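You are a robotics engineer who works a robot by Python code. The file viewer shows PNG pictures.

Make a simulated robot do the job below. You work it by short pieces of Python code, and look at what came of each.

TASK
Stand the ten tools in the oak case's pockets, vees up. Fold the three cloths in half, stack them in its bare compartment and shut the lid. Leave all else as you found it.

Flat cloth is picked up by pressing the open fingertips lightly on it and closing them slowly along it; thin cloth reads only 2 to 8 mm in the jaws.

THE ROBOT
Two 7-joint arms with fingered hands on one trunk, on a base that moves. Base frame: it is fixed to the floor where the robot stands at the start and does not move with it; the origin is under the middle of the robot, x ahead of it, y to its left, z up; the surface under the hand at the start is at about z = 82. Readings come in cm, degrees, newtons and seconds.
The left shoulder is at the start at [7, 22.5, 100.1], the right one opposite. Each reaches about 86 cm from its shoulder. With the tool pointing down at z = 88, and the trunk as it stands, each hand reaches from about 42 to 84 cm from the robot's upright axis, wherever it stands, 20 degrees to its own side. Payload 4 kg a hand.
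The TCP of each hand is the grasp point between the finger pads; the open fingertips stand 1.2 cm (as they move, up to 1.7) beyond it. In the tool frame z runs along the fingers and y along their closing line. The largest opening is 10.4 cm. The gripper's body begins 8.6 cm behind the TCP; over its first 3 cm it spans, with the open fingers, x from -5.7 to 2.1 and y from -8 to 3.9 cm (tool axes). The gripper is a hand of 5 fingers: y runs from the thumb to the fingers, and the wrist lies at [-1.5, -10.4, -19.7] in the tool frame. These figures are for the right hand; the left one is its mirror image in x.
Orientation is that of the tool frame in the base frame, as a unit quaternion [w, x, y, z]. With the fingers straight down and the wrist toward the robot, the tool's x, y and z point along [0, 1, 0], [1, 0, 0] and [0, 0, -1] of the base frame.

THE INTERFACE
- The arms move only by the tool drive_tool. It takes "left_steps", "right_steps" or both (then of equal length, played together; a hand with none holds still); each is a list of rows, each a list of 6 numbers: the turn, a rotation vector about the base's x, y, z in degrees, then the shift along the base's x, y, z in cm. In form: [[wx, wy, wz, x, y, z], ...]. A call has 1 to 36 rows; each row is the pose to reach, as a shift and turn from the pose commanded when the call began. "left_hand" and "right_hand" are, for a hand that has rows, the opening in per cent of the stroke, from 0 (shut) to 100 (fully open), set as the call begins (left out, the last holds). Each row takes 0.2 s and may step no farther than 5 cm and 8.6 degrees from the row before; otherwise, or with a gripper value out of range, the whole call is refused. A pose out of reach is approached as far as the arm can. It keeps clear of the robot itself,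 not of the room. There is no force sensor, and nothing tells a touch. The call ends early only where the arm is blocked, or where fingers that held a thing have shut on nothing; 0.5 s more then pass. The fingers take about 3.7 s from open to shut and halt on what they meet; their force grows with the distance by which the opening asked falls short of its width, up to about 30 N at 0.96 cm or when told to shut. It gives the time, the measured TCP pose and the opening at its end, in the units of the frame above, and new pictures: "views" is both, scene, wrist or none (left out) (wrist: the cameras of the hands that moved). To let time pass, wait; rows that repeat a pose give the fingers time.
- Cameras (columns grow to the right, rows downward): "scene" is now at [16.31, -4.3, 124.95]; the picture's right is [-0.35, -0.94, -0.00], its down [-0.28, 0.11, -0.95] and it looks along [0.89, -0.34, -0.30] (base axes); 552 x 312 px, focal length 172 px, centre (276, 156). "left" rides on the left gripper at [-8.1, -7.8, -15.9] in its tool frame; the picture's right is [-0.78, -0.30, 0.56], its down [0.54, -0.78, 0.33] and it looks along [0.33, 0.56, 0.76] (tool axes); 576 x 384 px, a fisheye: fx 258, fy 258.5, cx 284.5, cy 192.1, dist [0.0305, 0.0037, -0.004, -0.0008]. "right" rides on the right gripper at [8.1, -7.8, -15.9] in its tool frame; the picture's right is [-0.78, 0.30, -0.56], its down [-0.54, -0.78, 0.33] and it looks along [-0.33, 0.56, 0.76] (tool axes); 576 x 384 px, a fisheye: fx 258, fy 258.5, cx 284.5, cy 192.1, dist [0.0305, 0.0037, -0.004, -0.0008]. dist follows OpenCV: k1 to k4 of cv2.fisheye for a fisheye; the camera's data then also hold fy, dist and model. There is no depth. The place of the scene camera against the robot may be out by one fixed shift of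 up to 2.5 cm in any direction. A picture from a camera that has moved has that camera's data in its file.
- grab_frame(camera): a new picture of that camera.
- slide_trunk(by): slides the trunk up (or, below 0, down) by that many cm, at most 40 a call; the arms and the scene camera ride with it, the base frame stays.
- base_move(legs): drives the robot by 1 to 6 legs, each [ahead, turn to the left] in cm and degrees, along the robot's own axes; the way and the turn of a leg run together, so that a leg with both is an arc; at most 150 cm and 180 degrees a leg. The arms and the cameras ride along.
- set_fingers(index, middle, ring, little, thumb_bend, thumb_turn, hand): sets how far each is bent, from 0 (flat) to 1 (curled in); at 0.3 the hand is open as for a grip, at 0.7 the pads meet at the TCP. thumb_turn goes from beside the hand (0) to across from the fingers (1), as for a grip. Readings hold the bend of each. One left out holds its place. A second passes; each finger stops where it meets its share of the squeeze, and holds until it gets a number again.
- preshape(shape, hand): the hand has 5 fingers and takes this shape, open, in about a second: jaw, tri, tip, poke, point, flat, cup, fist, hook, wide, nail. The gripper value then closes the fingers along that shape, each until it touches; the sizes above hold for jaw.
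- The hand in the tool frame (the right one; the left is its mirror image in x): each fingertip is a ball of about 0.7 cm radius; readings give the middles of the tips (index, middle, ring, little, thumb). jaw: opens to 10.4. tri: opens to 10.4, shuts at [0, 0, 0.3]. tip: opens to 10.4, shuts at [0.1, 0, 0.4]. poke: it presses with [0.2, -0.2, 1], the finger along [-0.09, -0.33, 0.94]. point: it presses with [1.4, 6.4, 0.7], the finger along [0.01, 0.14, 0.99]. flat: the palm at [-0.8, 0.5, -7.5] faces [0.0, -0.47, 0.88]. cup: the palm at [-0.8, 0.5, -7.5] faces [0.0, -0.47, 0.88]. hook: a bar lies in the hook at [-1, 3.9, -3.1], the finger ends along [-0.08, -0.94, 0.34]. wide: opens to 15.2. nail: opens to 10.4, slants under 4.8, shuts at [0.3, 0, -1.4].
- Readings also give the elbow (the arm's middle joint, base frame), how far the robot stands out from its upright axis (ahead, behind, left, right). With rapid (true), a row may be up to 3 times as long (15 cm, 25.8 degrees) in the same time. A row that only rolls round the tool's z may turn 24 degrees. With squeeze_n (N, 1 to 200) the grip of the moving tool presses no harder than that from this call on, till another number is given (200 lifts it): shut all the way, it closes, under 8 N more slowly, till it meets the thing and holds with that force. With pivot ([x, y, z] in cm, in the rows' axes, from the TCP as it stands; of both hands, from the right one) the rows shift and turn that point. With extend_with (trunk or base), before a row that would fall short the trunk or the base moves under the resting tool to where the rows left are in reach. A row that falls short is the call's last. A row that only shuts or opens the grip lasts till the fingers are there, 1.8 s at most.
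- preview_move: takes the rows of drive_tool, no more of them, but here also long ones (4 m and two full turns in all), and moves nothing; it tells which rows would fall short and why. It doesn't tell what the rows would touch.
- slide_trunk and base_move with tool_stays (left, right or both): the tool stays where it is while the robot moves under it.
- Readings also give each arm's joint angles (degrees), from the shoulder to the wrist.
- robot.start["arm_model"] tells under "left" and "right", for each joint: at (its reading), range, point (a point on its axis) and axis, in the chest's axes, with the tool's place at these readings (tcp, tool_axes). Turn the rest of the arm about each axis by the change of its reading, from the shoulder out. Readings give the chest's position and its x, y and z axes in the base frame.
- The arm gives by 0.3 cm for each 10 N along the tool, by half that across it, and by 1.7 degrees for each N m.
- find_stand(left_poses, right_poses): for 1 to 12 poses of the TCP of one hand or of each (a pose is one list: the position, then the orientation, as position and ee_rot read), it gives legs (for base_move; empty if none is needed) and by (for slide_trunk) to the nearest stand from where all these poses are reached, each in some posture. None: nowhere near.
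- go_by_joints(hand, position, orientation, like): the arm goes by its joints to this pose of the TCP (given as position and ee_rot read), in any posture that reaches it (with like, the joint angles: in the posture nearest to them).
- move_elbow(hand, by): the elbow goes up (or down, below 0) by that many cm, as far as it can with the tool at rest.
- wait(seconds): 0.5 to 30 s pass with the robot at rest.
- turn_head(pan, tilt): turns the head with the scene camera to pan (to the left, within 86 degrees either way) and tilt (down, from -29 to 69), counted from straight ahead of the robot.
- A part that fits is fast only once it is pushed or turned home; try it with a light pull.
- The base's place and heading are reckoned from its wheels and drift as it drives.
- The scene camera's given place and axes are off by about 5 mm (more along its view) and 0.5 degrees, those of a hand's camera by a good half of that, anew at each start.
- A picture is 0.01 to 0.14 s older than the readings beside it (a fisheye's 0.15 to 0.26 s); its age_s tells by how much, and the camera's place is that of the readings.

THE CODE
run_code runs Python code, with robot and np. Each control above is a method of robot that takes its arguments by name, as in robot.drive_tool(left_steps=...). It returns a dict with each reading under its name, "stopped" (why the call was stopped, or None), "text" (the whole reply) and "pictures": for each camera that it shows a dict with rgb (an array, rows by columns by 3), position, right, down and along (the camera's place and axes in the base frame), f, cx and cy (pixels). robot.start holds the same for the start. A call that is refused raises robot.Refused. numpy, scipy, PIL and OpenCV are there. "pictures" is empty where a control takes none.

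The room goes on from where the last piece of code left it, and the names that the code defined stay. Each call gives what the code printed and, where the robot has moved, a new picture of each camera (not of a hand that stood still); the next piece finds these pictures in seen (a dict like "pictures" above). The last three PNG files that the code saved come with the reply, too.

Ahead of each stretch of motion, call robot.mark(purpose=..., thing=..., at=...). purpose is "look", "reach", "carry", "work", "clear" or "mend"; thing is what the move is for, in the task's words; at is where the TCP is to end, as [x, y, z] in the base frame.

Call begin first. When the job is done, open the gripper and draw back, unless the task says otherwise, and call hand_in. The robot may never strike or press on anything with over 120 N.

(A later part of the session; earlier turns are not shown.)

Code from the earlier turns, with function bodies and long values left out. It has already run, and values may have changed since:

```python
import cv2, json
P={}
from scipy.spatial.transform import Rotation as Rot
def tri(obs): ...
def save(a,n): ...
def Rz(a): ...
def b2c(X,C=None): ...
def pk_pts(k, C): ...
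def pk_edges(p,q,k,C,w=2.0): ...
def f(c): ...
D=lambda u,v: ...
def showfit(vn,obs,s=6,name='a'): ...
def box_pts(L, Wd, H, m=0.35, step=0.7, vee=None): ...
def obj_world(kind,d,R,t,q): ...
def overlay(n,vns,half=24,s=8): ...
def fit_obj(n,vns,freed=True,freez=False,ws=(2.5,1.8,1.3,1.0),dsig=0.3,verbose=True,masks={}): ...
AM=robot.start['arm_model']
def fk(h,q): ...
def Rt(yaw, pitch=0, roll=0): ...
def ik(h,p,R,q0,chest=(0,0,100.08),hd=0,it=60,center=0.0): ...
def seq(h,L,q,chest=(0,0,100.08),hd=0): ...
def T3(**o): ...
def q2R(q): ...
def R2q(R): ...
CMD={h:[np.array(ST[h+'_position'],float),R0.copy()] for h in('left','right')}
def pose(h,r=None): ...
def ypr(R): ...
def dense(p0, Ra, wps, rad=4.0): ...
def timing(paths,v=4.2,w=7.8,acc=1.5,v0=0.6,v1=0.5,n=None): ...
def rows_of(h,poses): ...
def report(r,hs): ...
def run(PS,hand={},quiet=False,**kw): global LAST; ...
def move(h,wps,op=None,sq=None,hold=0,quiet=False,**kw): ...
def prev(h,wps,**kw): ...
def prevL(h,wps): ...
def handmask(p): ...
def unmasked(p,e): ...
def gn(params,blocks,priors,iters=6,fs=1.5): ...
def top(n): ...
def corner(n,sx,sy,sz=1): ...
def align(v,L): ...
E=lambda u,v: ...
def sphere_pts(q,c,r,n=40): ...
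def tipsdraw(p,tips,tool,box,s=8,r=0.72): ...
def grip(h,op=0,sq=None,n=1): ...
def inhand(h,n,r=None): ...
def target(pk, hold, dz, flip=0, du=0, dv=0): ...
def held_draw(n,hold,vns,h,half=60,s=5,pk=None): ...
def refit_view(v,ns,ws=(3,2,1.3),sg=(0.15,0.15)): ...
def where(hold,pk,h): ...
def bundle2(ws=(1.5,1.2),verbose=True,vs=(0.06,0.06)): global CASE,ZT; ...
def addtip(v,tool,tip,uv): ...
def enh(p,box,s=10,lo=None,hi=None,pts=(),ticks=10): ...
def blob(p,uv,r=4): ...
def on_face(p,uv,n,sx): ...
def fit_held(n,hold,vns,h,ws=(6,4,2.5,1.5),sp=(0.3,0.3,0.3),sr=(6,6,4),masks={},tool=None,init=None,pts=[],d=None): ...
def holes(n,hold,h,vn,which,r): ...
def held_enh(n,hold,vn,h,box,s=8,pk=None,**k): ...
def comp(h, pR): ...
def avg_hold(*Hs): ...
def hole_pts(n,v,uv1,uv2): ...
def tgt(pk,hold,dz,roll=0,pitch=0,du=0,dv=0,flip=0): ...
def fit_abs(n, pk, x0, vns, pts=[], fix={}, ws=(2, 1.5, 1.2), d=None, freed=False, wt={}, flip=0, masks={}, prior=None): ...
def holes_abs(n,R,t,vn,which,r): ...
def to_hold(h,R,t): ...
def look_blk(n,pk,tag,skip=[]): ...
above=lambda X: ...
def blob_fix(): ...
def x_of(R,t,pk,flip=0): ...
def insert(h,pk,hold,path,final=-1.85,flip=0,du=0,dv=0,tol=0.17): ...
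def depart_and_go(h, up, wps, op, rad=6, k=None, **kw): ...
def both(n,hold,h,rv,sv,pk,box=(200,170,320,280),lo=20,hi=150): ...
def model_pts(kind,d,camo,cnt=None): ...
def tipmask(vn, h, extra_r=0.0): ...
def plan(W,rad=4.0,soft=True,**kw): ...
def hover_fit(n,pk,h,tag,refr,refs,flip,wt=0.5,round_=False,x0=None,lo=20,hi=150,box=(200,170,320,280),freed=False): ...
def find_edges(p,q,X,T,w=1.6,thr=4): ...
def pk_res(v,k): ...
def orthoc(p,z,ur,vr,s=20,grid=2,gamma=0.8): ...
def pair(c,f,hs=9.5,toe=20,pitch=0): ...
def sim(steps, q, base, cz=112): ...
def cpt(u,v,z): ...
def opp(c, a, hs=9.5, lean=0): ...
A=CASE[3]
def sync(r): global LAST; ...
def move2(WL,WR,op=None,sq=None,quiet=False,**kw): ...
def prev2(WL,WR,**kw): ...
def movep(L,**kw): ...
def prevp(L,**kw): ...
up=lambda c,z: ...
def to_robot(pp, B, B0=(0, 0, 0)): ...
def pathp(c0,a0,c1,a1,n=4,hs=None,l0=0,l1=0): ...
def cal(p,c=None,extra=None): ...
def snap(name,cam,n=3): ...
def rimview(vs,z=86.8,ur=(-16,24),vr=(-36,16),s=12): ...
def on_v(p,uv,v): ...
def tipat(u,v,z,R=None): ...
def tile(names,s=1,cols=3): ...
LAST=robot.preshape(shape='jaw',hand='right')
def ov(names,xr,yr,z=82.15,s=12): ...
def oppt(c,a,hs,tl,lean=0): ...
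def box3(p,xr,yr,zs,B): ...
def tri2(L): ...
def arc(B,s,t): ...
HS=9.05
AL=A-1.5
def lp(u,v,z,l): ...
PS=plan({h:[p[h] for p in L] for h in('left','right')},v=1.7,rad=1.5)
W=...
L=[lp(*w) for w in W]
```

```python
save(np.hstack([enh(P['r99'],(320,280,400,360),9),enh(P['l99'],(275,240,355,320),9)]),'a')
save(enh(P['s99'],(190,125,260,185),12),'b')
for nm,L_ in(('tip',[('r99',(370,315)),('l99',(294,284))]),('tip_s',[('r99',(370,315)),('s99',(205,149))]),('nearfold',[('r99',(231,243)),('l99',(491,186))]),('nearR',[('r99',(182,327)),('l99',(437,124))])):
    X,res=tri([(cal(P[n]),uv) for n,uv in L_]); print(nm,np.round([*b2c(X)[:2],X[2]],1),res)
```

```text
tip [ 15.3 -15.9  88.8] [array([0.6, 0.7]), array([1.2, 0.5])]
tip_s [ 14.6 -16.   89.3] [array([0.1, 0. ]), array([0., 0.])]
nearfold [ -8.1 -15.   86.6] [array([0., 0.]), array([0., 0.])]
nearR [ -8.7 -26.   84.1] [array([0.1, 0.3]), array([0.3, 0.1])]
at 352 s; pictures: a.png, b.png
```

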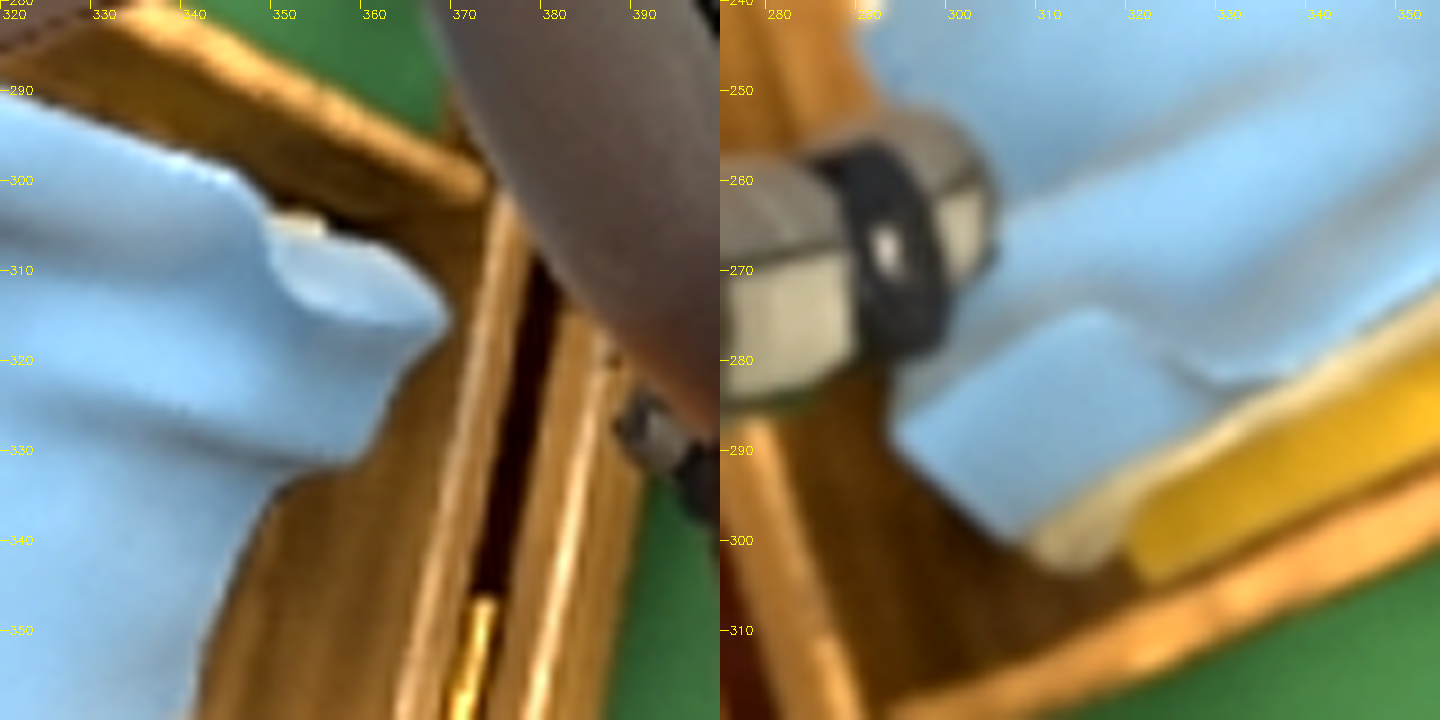

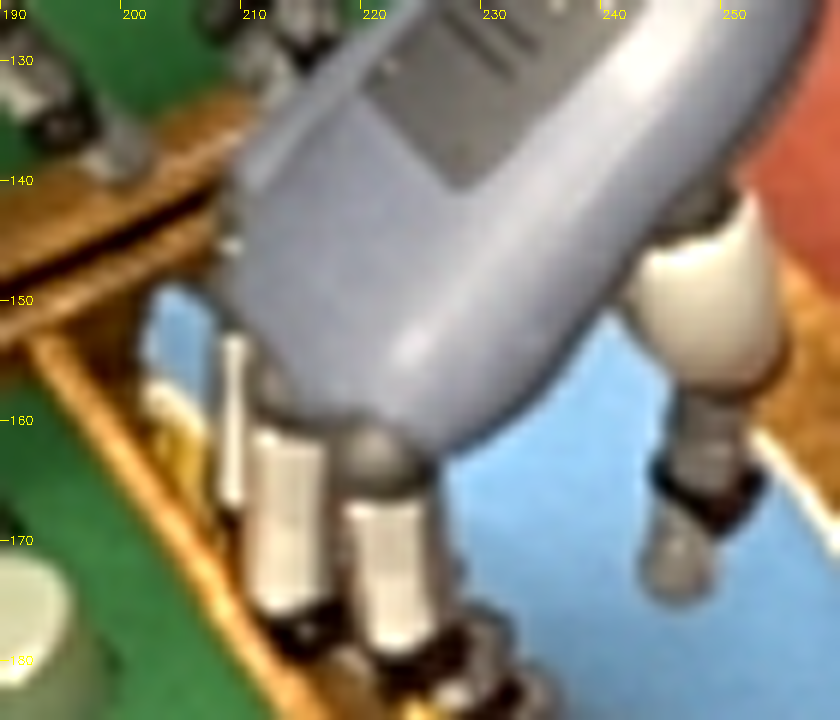

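```python
robot.mark(purpose='work',thing='blue cloth',at=cpt(13,-15.6,85.5).round(1).tolist())
Rp=lambda l: opp((0,0,0),A,HS,l)['left'][1]
W=[(11,-18,96,-1),(12.2,-18.8,93.4,-3),(12.8,-18.9,91.4,-5),(13,-18.4,90,-6),(13,-17.6,88.8,-7),(13,-16.9,87.7,-7),(13,-16.3,86.7,-7),(13,-15.9,86,-7),(13,-15.8,85.5,-7),(13,-15.8,85.35,-7)]
e=CMD['left'][0]-pose('left')[0]
run({'left':[(cpt(u,v,z)+e,Rp(l)) for u,v,z,l in W]},{'left':0},squeeze_n=20)
snap('l100','left',3); snap('r100','right',3)
W=[(13,-15.8,86,-7),(12.9,-15.7,87.6,-6),(12.4,-15.5,90.5,-4),(11.3,-15.4,94,-2),(10,-15.8,97,0),(9.5,-16.2,98,0)]
robot.mark(purpose='clear',thing='blue cloth',at=cpt(9.5,-16.2,98).round(1).tolist())
run({'left':[(cpt(u,v,z)+e,Rp(l)) for u,v,z,l in W]})
snap('s101','scene',6); snap('l101','left',6); snap('r101','right',6)
P['s101']['extra']=P['s46']['extra']
save(rimview(['s101','l101','r101'],z=84.5,ur=(-14,22),vr=(-36,-8),s=18),'a')
save(np.hstack([enh(P['r100'],(300,270,410,384),6),enh(P['r101'],(300,270,410,384),6),enh(P['l101'],(265,220,375,334),6)]),'b')
```

```text
left t 354.1 pos [ 71.49 -37.21  85.39] err [-0.07  0.15  0.18] ypr [-94.5  -6.9   0.3] open 0.0 q [ 78.  46. -82.  94.  86. -60. -10.] elb [69.6, 1.5, 106.8]
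left t 355.9 pos [ 67.93 -37.29  98.04] err [-0.11  0.18  0.18] ypr [-94.5  -0.    0. ] open 0.0 q [ 87.  50. -75. 104.  92. -66.  -2.] elb [69.7, 3.3, 111.0]
at 356 s; pictures: scene, left, a.png, b.png
```

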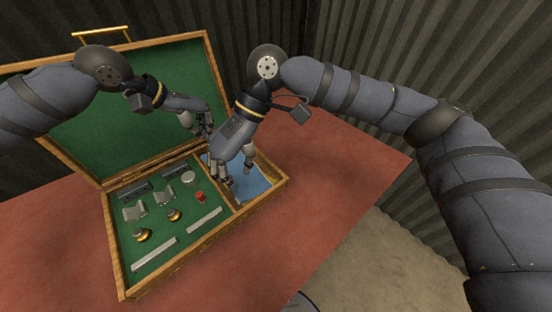

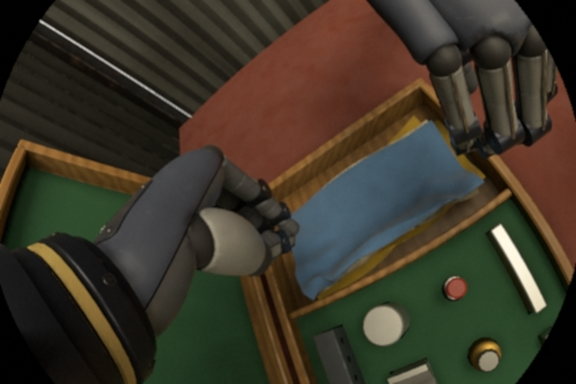

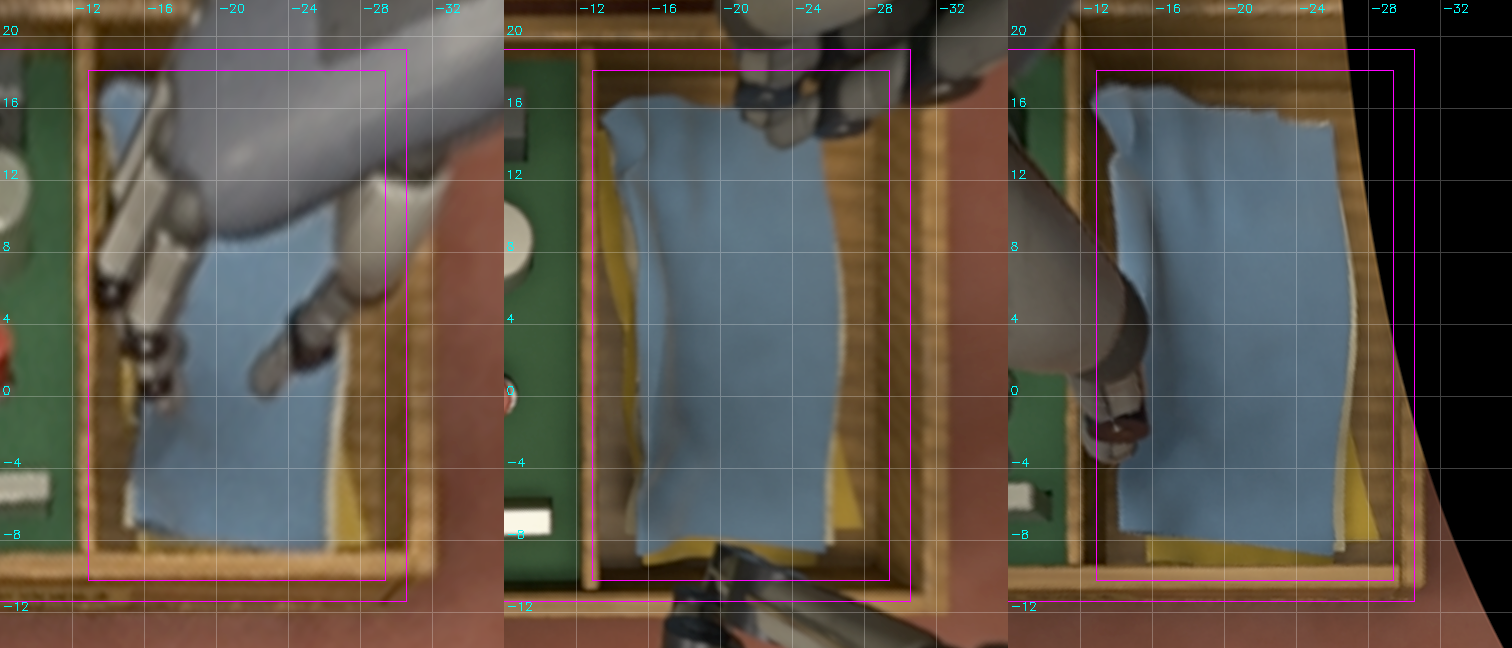

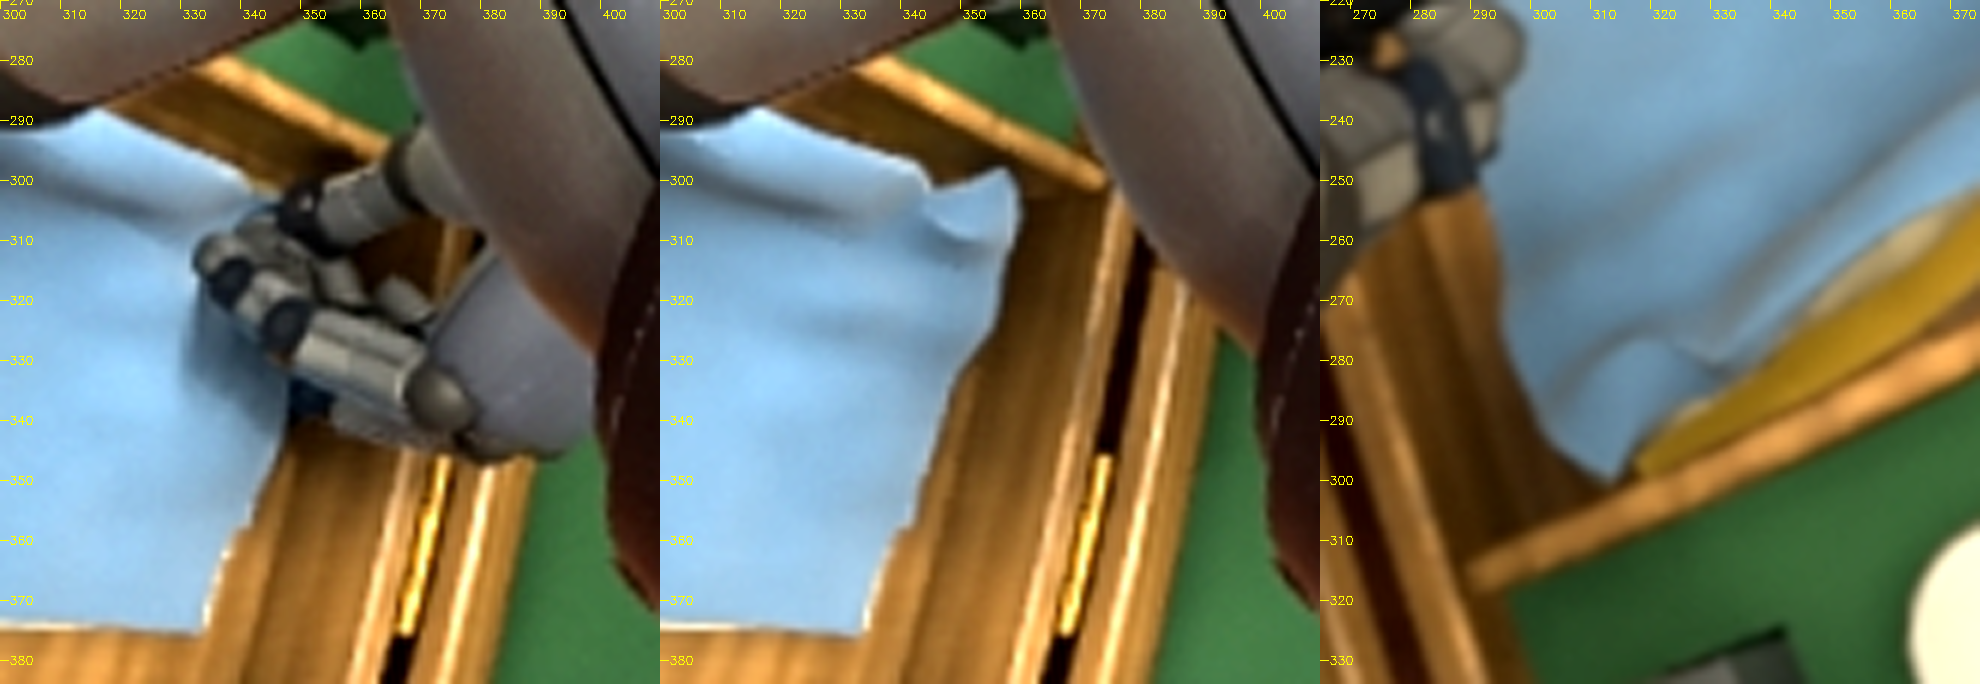

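```python
robot.mark(purpose='mend',thing='blue cloth',at=cpt(13.1,-22.7,85.1).round(1).tolist())
e=CMD['left'][0]-pose('left')[0]
W=[(10.4,-17.6,96.6,-1),(11.5,-19.6,94.2,-2),(12.4,-21.4,91.5,-3),(12.9,-22.4,89,-4),(13.05,-22.7,87.2,-4),(13.05,-22.7,86,-4),(13.05,-22.7,85.35,-4),(13.05,-22.7,85.05,-4),(13.05,-22.7,84.92,-4)]
run({'left':[(cpt(u,v,z)+e,Rp(l)) for u,v,z,l in W]},{'left':30},squeeze_n=16)
x,R=pose('left'); print([np.round([*b2c(x+R@np.array(t))[:2],(x+R@np.array(t))[2]],2).tolist() for t in LAST['left_fingertips']])
snap('l102','left',4); snap('r102','right',4)
save(rimview(['l102','r102'],z=84.1,ur=(4,20),vr=(-32,-10),s=36),'a')
```

```text
left t 358.0 pos [ 71.05 -44.11  84.87] err [-0.09  0.11  0.13] ypr [-94.6  -3.9  -0. ] open 2.97 q [ 78.  36. -82.  84.  86. -57. -10.] elb [69.4, -4.4, 105.8]
[[12.44, -24.91, 84.31], [14.15, -25.08, 84.35], [15.8, -25.07, 84.7], [17.24, -25.37, 85.89], [13.06, -20.51, 84.74]]
at 358 s; pictures: scene, left, a.png
```

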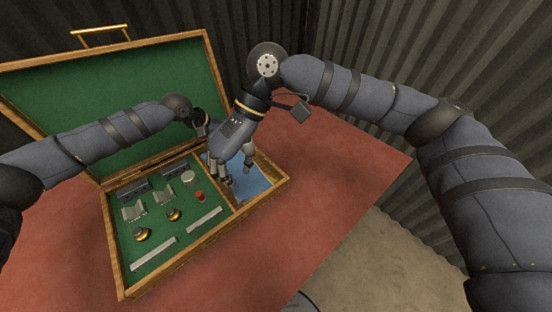

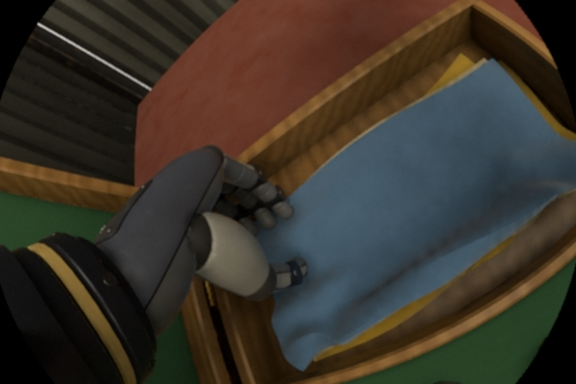

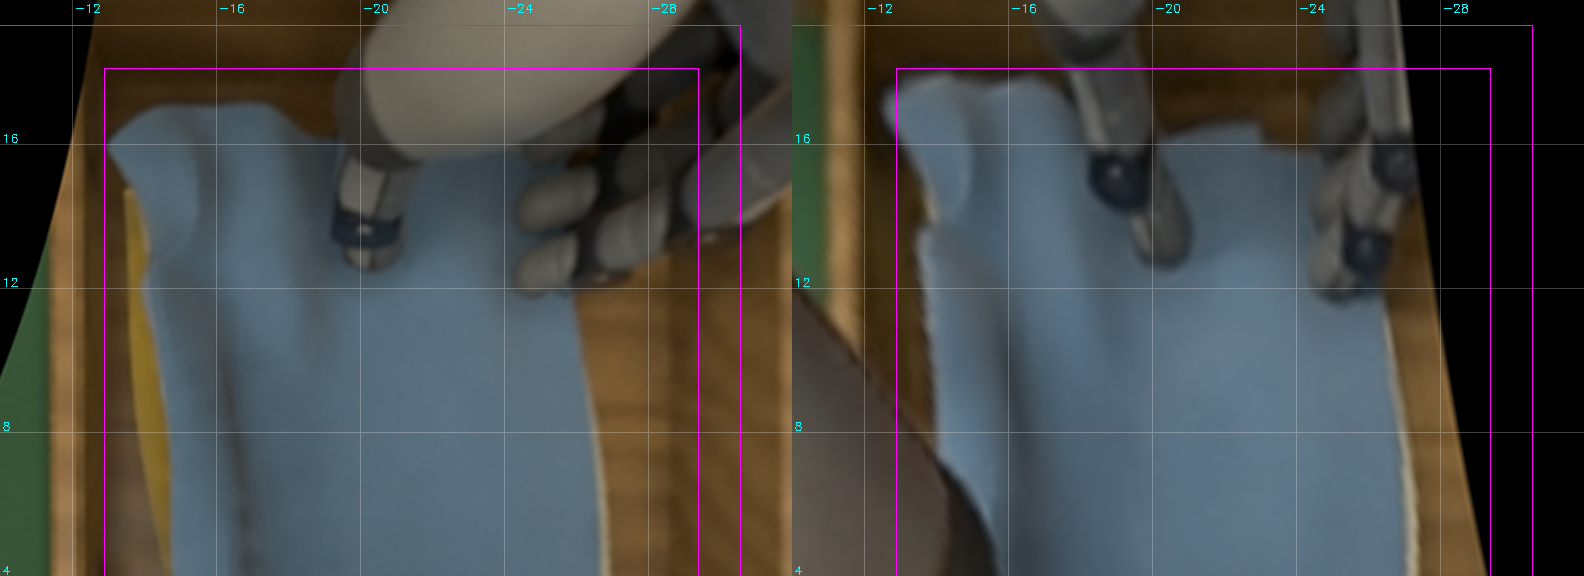

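```python
xl,Rl=CMD['left']; xl=xl.copy()
run({'left':[(xl+[0,0,-0.1],Rl)]*6},{'left':9},squeeze_n=16)
snap('l103','left',3); snap('r103','right',3)
robot.mark(purpose='clear',thing='blue cloth',at=cpt(9.5,-21,97).round(1).tolist())
W=[(13.05,-22.7,85.6,-4),(13,-22.7,87,-4),(12.6,-22.5,89.5,-3),(11.6,-22,93,-2),(10.2,-21.3,96,0),(9.5,-21,97,0)]
run({'left':[(cpt(u,v,z)+e,Rp(l)) for u,v,z,l in W]})
snap('l104','left',6); snap('r104','right',6)
save(rimview(['r103','l104','r104'],z=84.1,ur=(4,20),vr=(-32,-10),s=28),'a')
save(rimview(['l104','r104'],z=84.1,ur=(-14,22),vr=(-36,-8),s=20),'b')
```

```text
left t 359.7 pos [ 70.98 -44.05  84.81] err [-0.16  0.17  0.17] ypr [-94.6  -4.   -0. ] open 0.51 q [ 78.  36. -82.  84.  86. -57. -10.] elb [69.4, -4.3, 105.8]
left t 361.4 pos [ 67.66 -42.08  96.95] err [-0.08  0.16  0.13] ypr [-94.6  -0.1   0.1] open 1.0 q [ 87.  42. -77.  97.  90. -64.  -1.] elb [70.0, -1.3, 110.7]
at 361 s; pictures: scene, left, a.png, b.png
```

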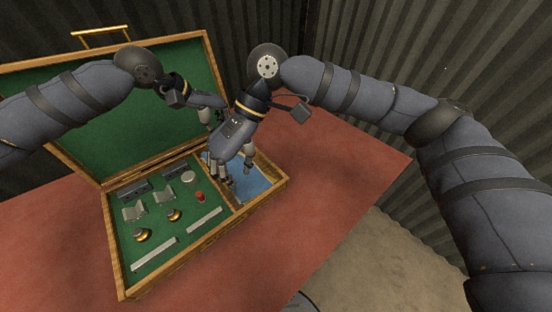

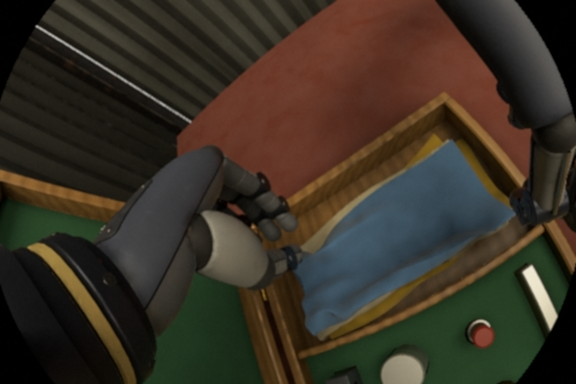

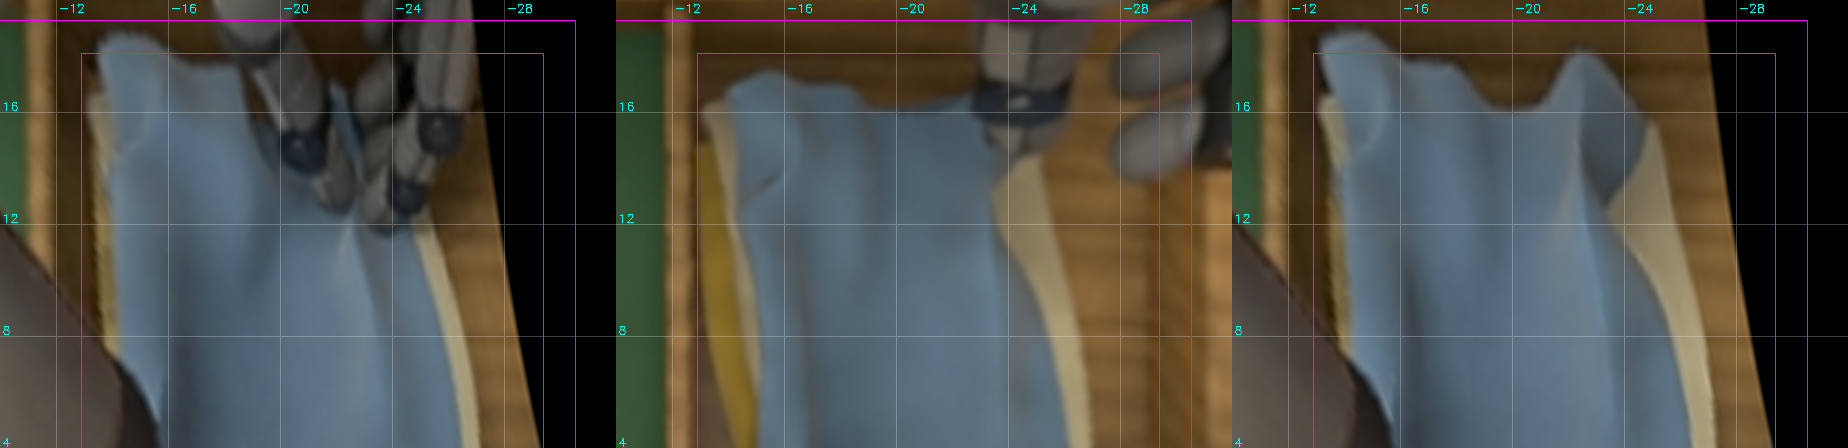

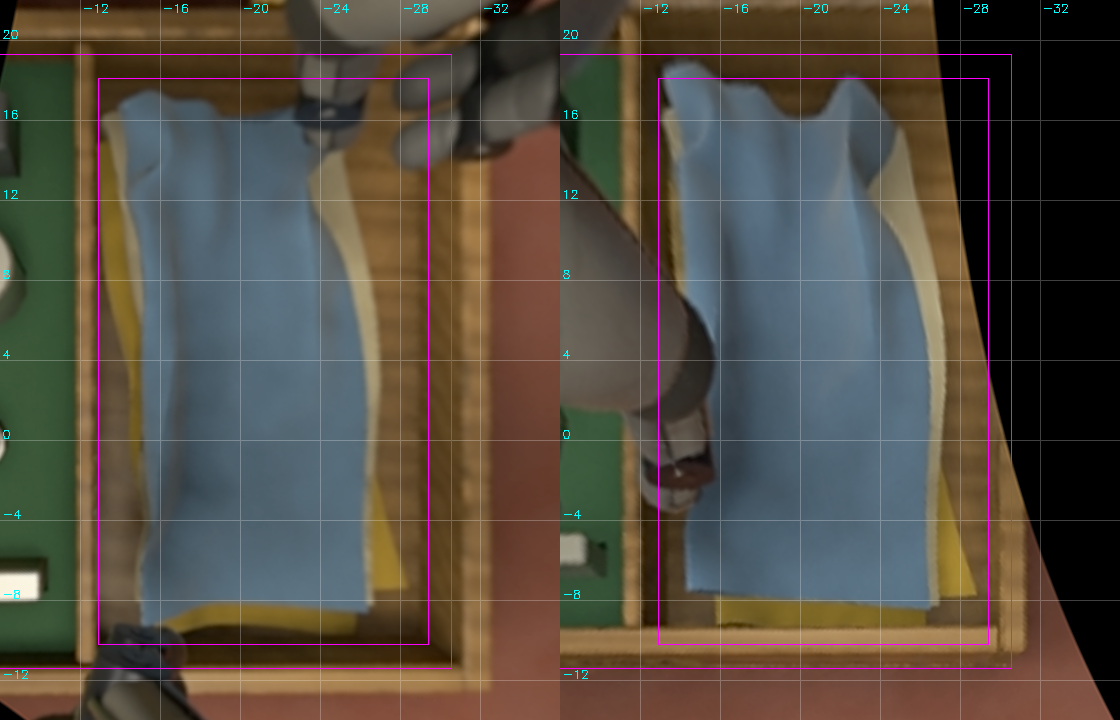

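```python
snap('l104','left',10); snap('r104','right',10)
save(np.hstack([enh(P['r104'],(160,305,220,365),12),enh(P['l104'],(415,120,475,180),12)]),'a')
save(np.hstack([orthoc(P['r104'],83.3,(-12,0),(-32,-22),60,1),orthoc(P['l104'],83.3,(-12,0),(-32,-22),60,1)]),'b')
for n in('r52','r54','l54','l53'): print(n,P[n]['tool'][0].round(1),np.round(P[n]['tips'][0],1))
save(tile(['r51','r52','r54','l52','l53','l54']),'c')
```

```text
r52 [ 49.2 -44.8  93.2] [0.2 0.1 0.3]
r54 [ 49.2 -44.8  93.2] [0.2 0.1 0.3]
l54 [ 68.6 -38.2  96.9] [0.  1.6 0.4]
l53 [ 71.8 -45.7  84.2] [-0.2  0.6  0.1]
at 361 s; pictures: a.png, b.png, c.png
```

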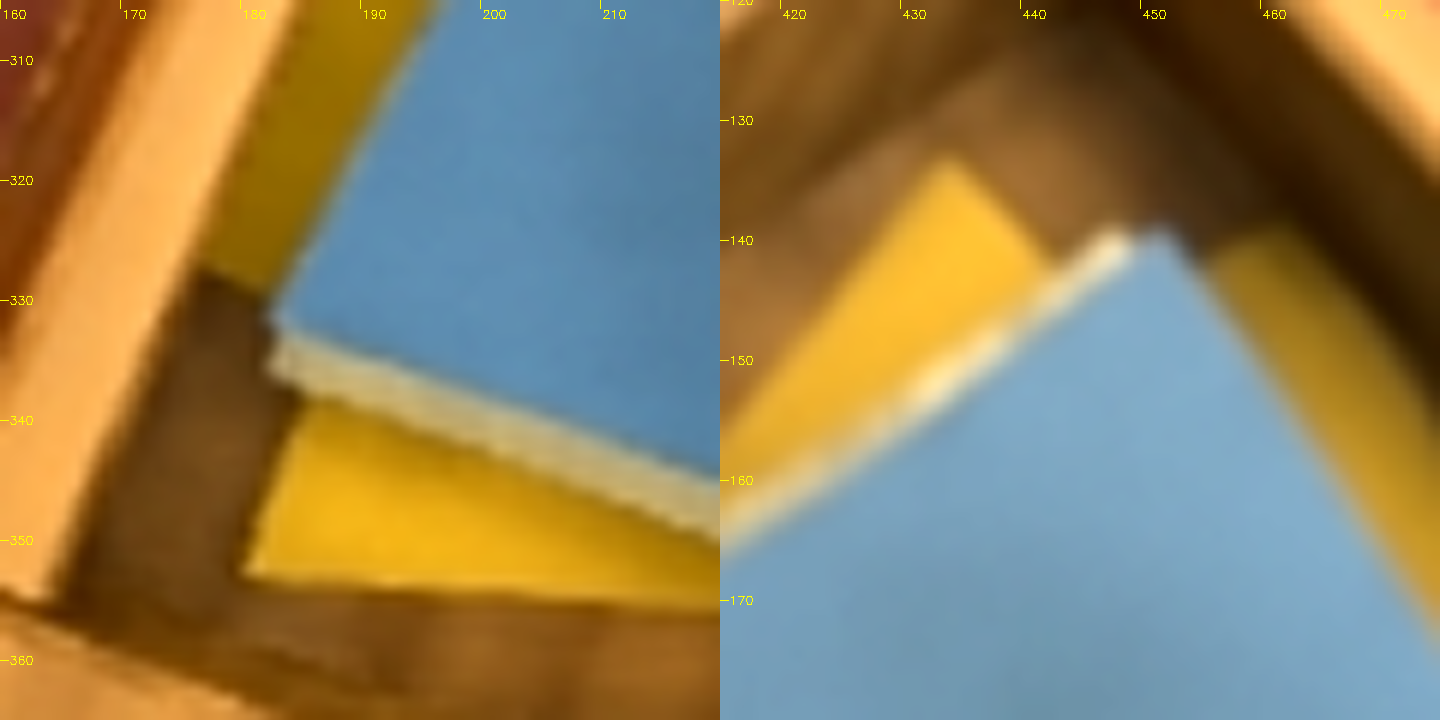

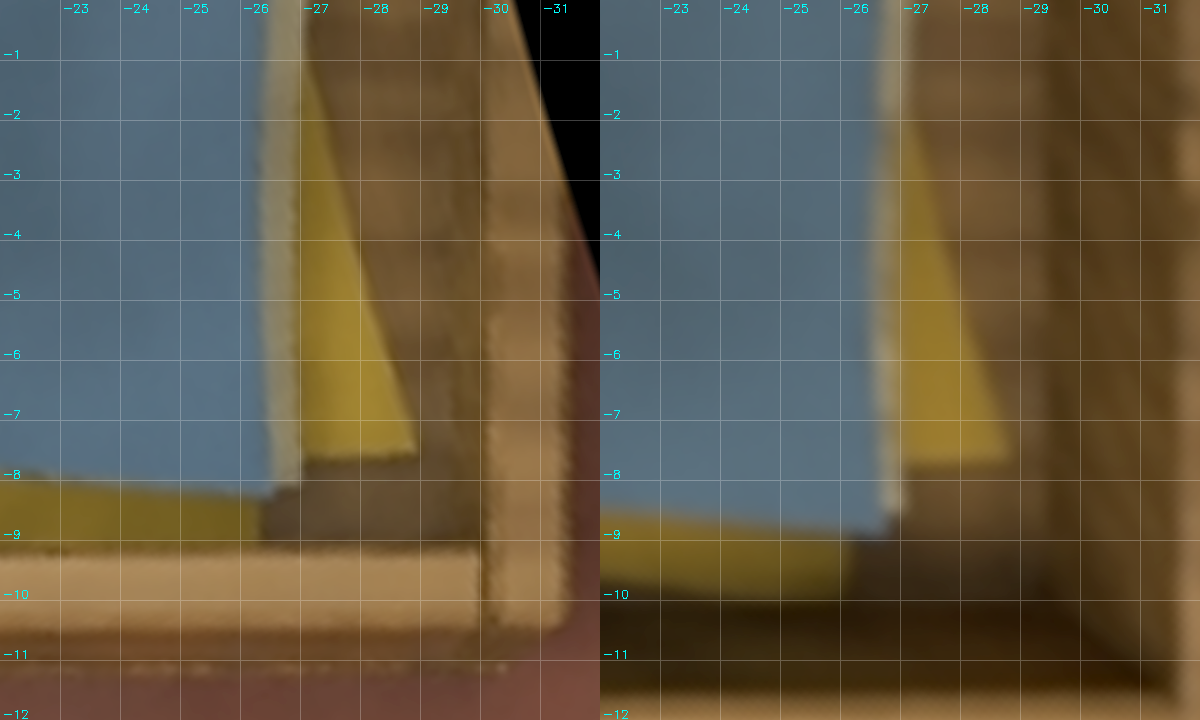

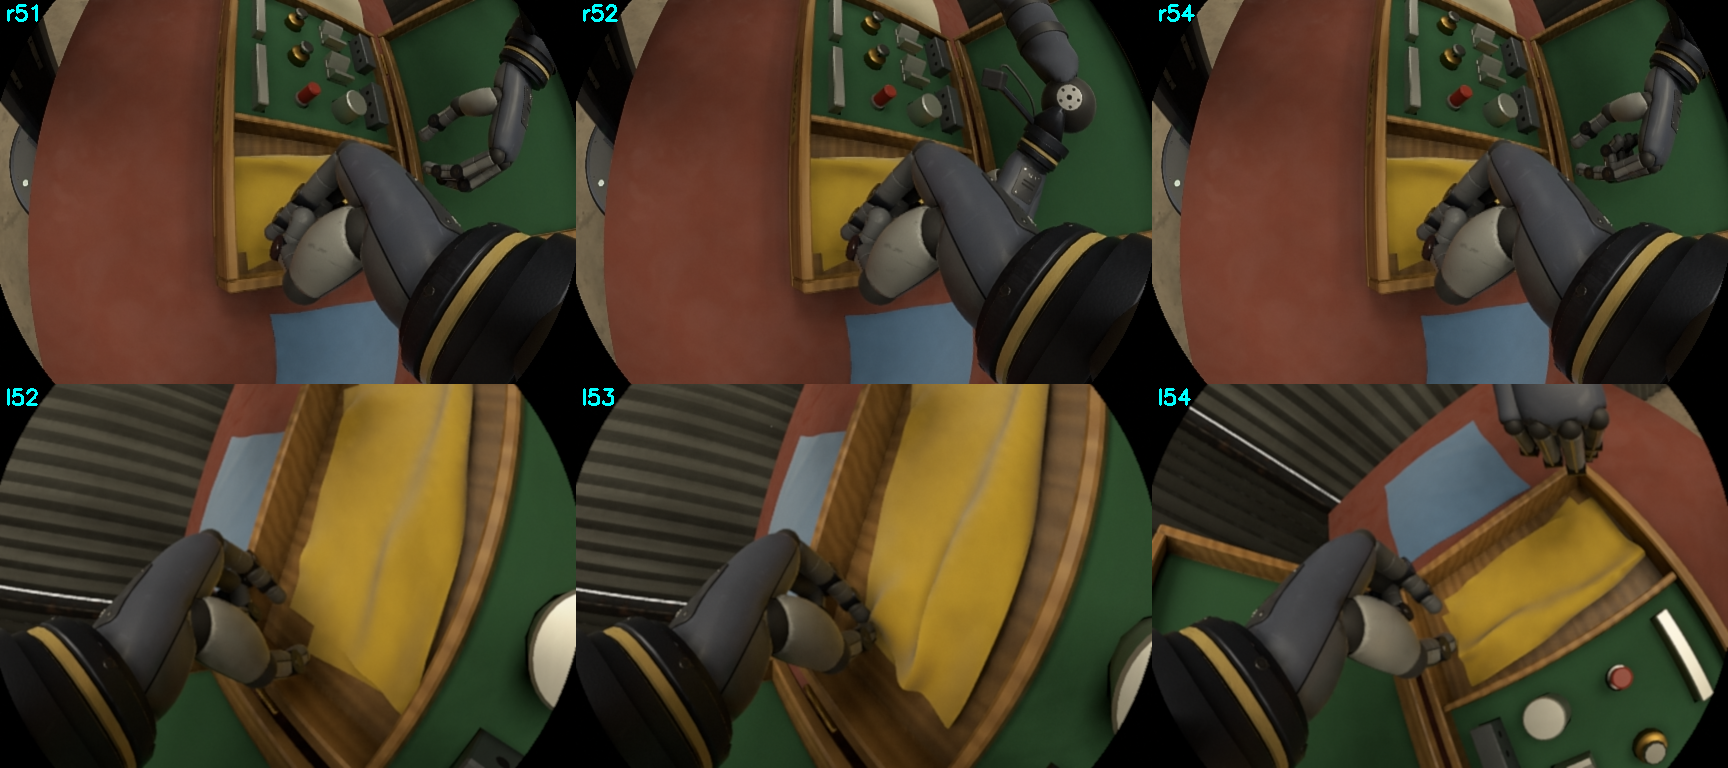

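```python
save(np.hstack([enh(P['s101'],(60,15,160,70),8),enh(P['s71'],(250,5,350,60),8)]),'a')
save(np.hstack([enh(P['l77'],(70,0,150,70),8),enh(P['r84'],(490,60,570,130),8)]),'b')
save(np.hstack([cv2.resize(P[n]['rgb'],None,fx=1.5,fy=1.5) for n in('l40','l45')]),'c')
```

```text
at 361 s; pictures: a.png, b.png, c.png
```

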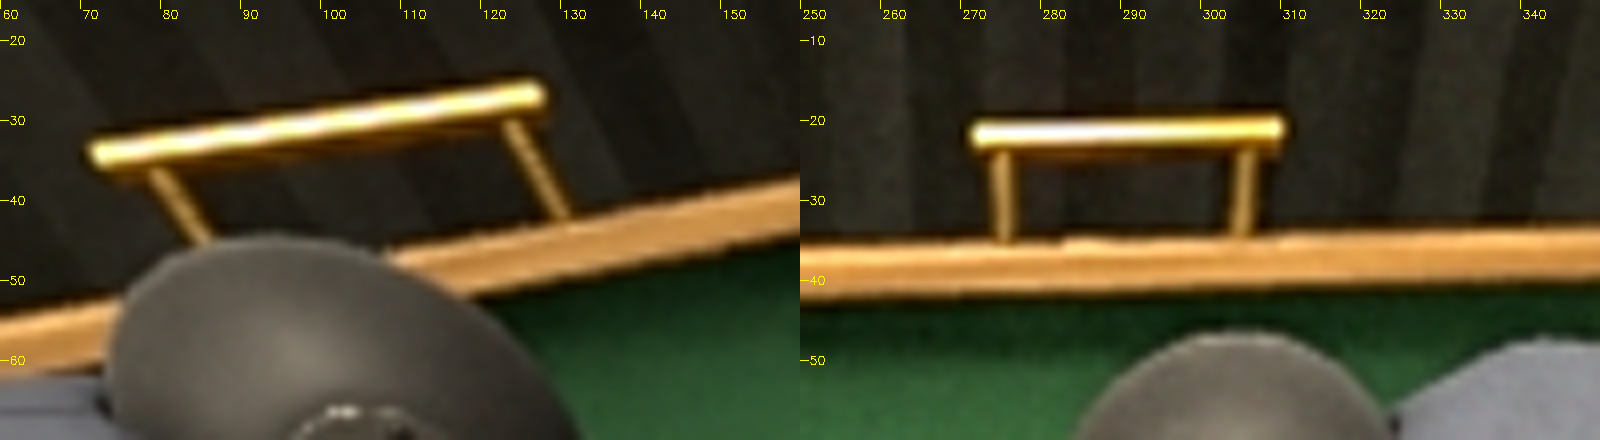

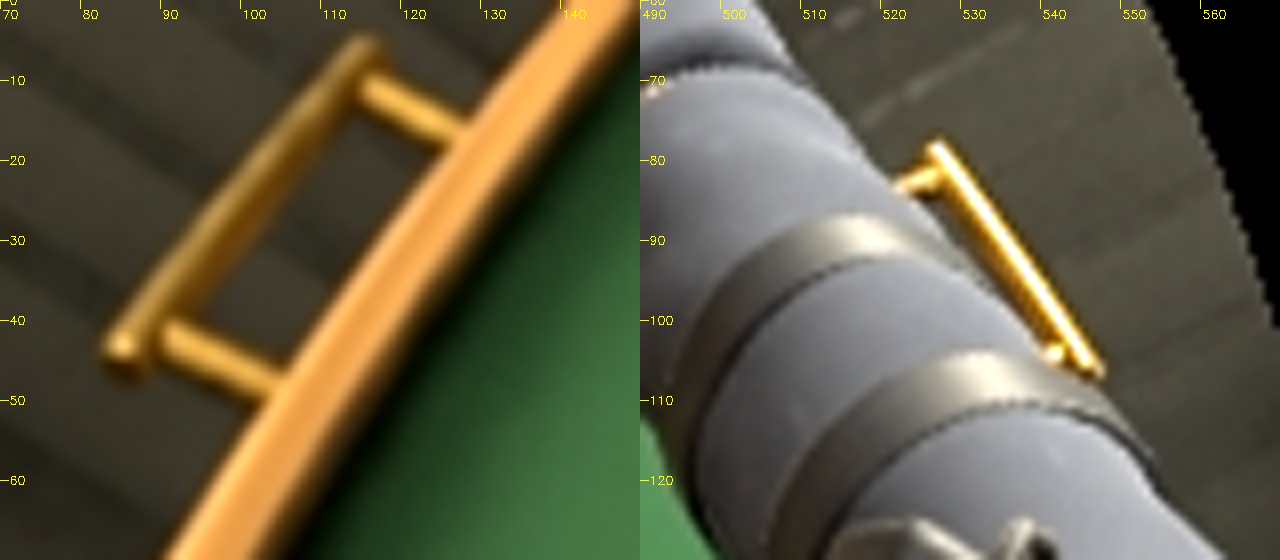

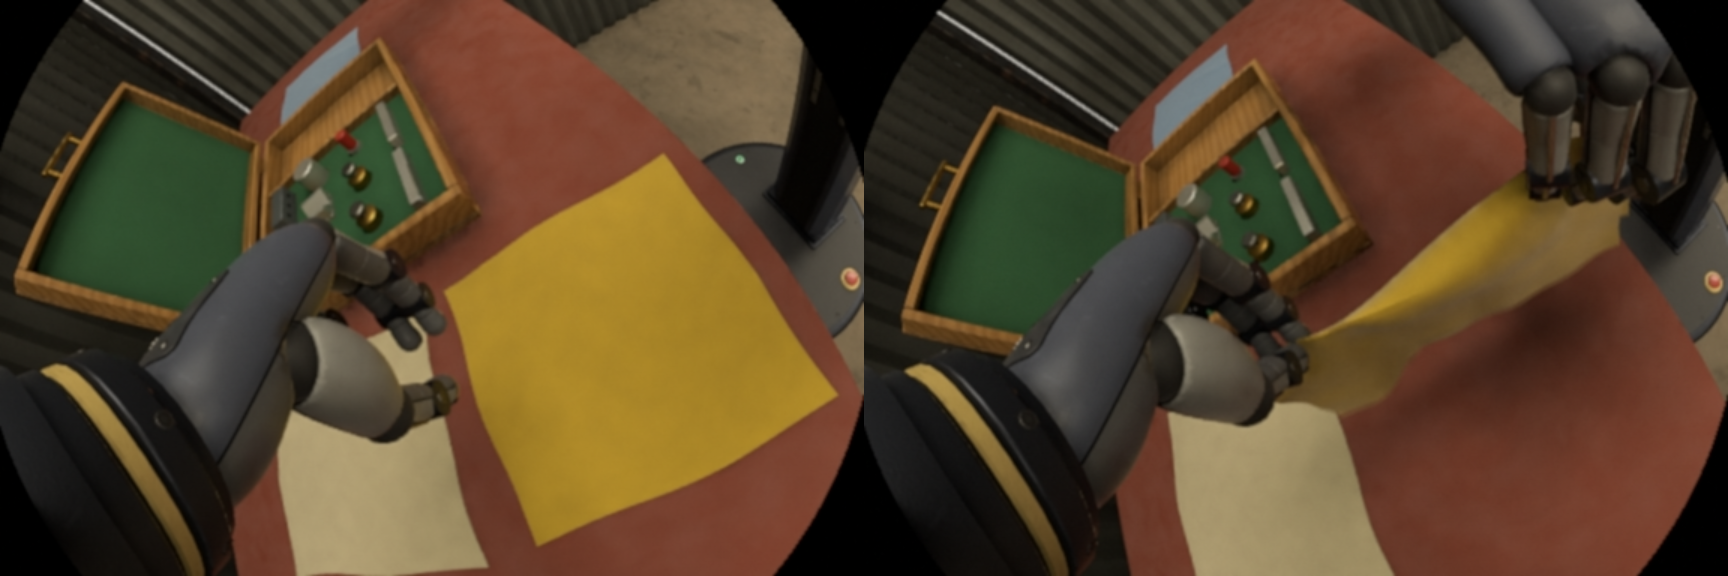

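```python
for nm,L_ in(('barL',[('l77',(85.5,44)),('s71',(272.5,22.3)),('r84',(526.7,79))]),('barR',[('l77',(116,7)),('s71',(309.5,21.7)),('r84',(546.8,106))]),('barL2',[('l77',(85.5,44)),('s101',(72.5,35))]),('barR2',[('l77',(116,7)),('s101',(127,27.3))])):
    X,res=tri([(cal(P[n]),uv) for n,uv in L_]); print(nm,np.round([*b2c(X)[:2],X[2]],2),res)
save(np.hstack([enh(P['l104'],(235,240,315,340),7),enh(P['r104'],(340,284,420,384),7),enh(P['l102'],(170,250,250,350),7)]),'a')
HU,HZ=19.85,87.2; BU,BZ,BV=26.65,120.3,-8.6
def lidpt(th):  # th: angle closed so far
    d=np.array([BU-HU,BZ-HZ]); c,s=np.cos(np.radians(th)),np.sin(np.radians(th))
    return cpt(HU+c*d[0]-s*d[1],BV,HZ+s*d[0]+c*d[1])
q0={h:np.array(LAST[h+'_joint angles']) for h in('left','right')}
def arcsim(h,B,p0=35,p1=42,cz=112,verbose=False,yaw=None):
    q=q0[h].copy(); x0,Ra,_,_=fk(h,q); Bm=Rz(B[2]); worst=0; marg=1e9; out=[]
    rg=np.array(AM[h]['range'])
    L=[(lidpt(0)+[-14,0,3],p0)]+[(lidpt(t),p0+(p1-p0)*t/99) for t in np.linspace(0,99,7)]
    for i,(p,pt) in enumerate(L):
        pp=Bm.T@(p-[B[0],B[1],cz]); R=Bm.T@Rt(A,pt); rv=Rot.from_matrix(R@Ra.T).as_rotvec(); n=10 if i==0 else 4
        for s in np.linspace(1/n,1,n): q,e,el=ik(h,x0+s*(pp-x0),Rot.from_rotvec(s*rv).as_matrix()@Ra,q,(0,0,0),0,it=6 if s<1 else 20)
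        x0,Ra=pp,R; worst=max(worst,e); m=np.minimum(q-rg[:,0],rg[:,1]-q).min(); marg=min(marg,m)
        w=fk(h,q)[2][5]
        if verbose: print(q.round(0).astype(int).tolist(),'e%.1f'%e,'elbow',(Bm@el+[B[0],B[1],cz]).round(0),'wrist rel',w.round(0))
    return round(worst,1),round(marg)
B0=tuple(LAST['robot x, y, heading'])
for s in(-12,-16,-20):
    for t in(0,20,40,60):
        B=arc(B0,s,t); print(s,t,np.round(B,1),arcsim('left',B),arcsim('right',B))
```

```text
barL [ 27.34  -3.53 120.17] [array([ 0.1, -1.7]), array([-0.9,  0.7]), array([0.4, 0.7])]
barR [ 27.47 -13.22 120.22] [array([-0.3, -1.9]), array([-0.7,  0.1]), array([-0.6,  1.1])]
barL2 [ 27.79  -3.67 120.19] [array([-0.8, -0.2]), array([0.6, 0.6])]
barR2 [ 27.96 -13.49 120.14] [array([-0.8, -0.3]), array([0.5, 0.7])]
-12 0 [  8.   -6.3 -39.2] (np.float64(2.0), 1) (np.float64(114.0), 1)
-12 20 [  6.9  -8.1 -19.2] (np.float64(2.4), 1) (np.float64(5.0), 1)
-12 40 [  6.2 -10.    0.8] (np.float64(16.6), 1) (np.float64(17.4), 1)
-12 60 [  6.  -12.   20.8] (np.float64(101.9), 1) (np.float64(46.9), 1)
-16 0 [  4.9  -3.8 -39.2] (np.float64(0.6), 1) (np.float64(97.4), 1)
-16 20 [  3.4  -6.1 -19.2] (np.float64(1.8), 1) (np.float64(2.3), 1)
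-16 40 [ 2.5 -8.7  0.8] (np.float64(20.9), 1) (np.float64(11.8), 1)
-16 60 [  2.3 -11.4  20.8] (np.float64(106.3), 1) (np.float64(29.2), 1)
-20 0 [  1.8  -1.2 -39.2] (np.float64(0.3), 1) (np.float64(125.7), 1)
-20 20 [ -0.   -4.2 -19.2] (np.float64(5.4), 1) (np.float64(127.8), 1)
-20 40 [-1.2 -7.4  0.8] (np.float64(114.1), 1) (np.float64(5.6), 1)
-20 60 [ -1.5 -10.8  20.8] (np.float64(114.7), 1) (np.float64(19.6), 1)
at 361 s; pictures: a.png
```

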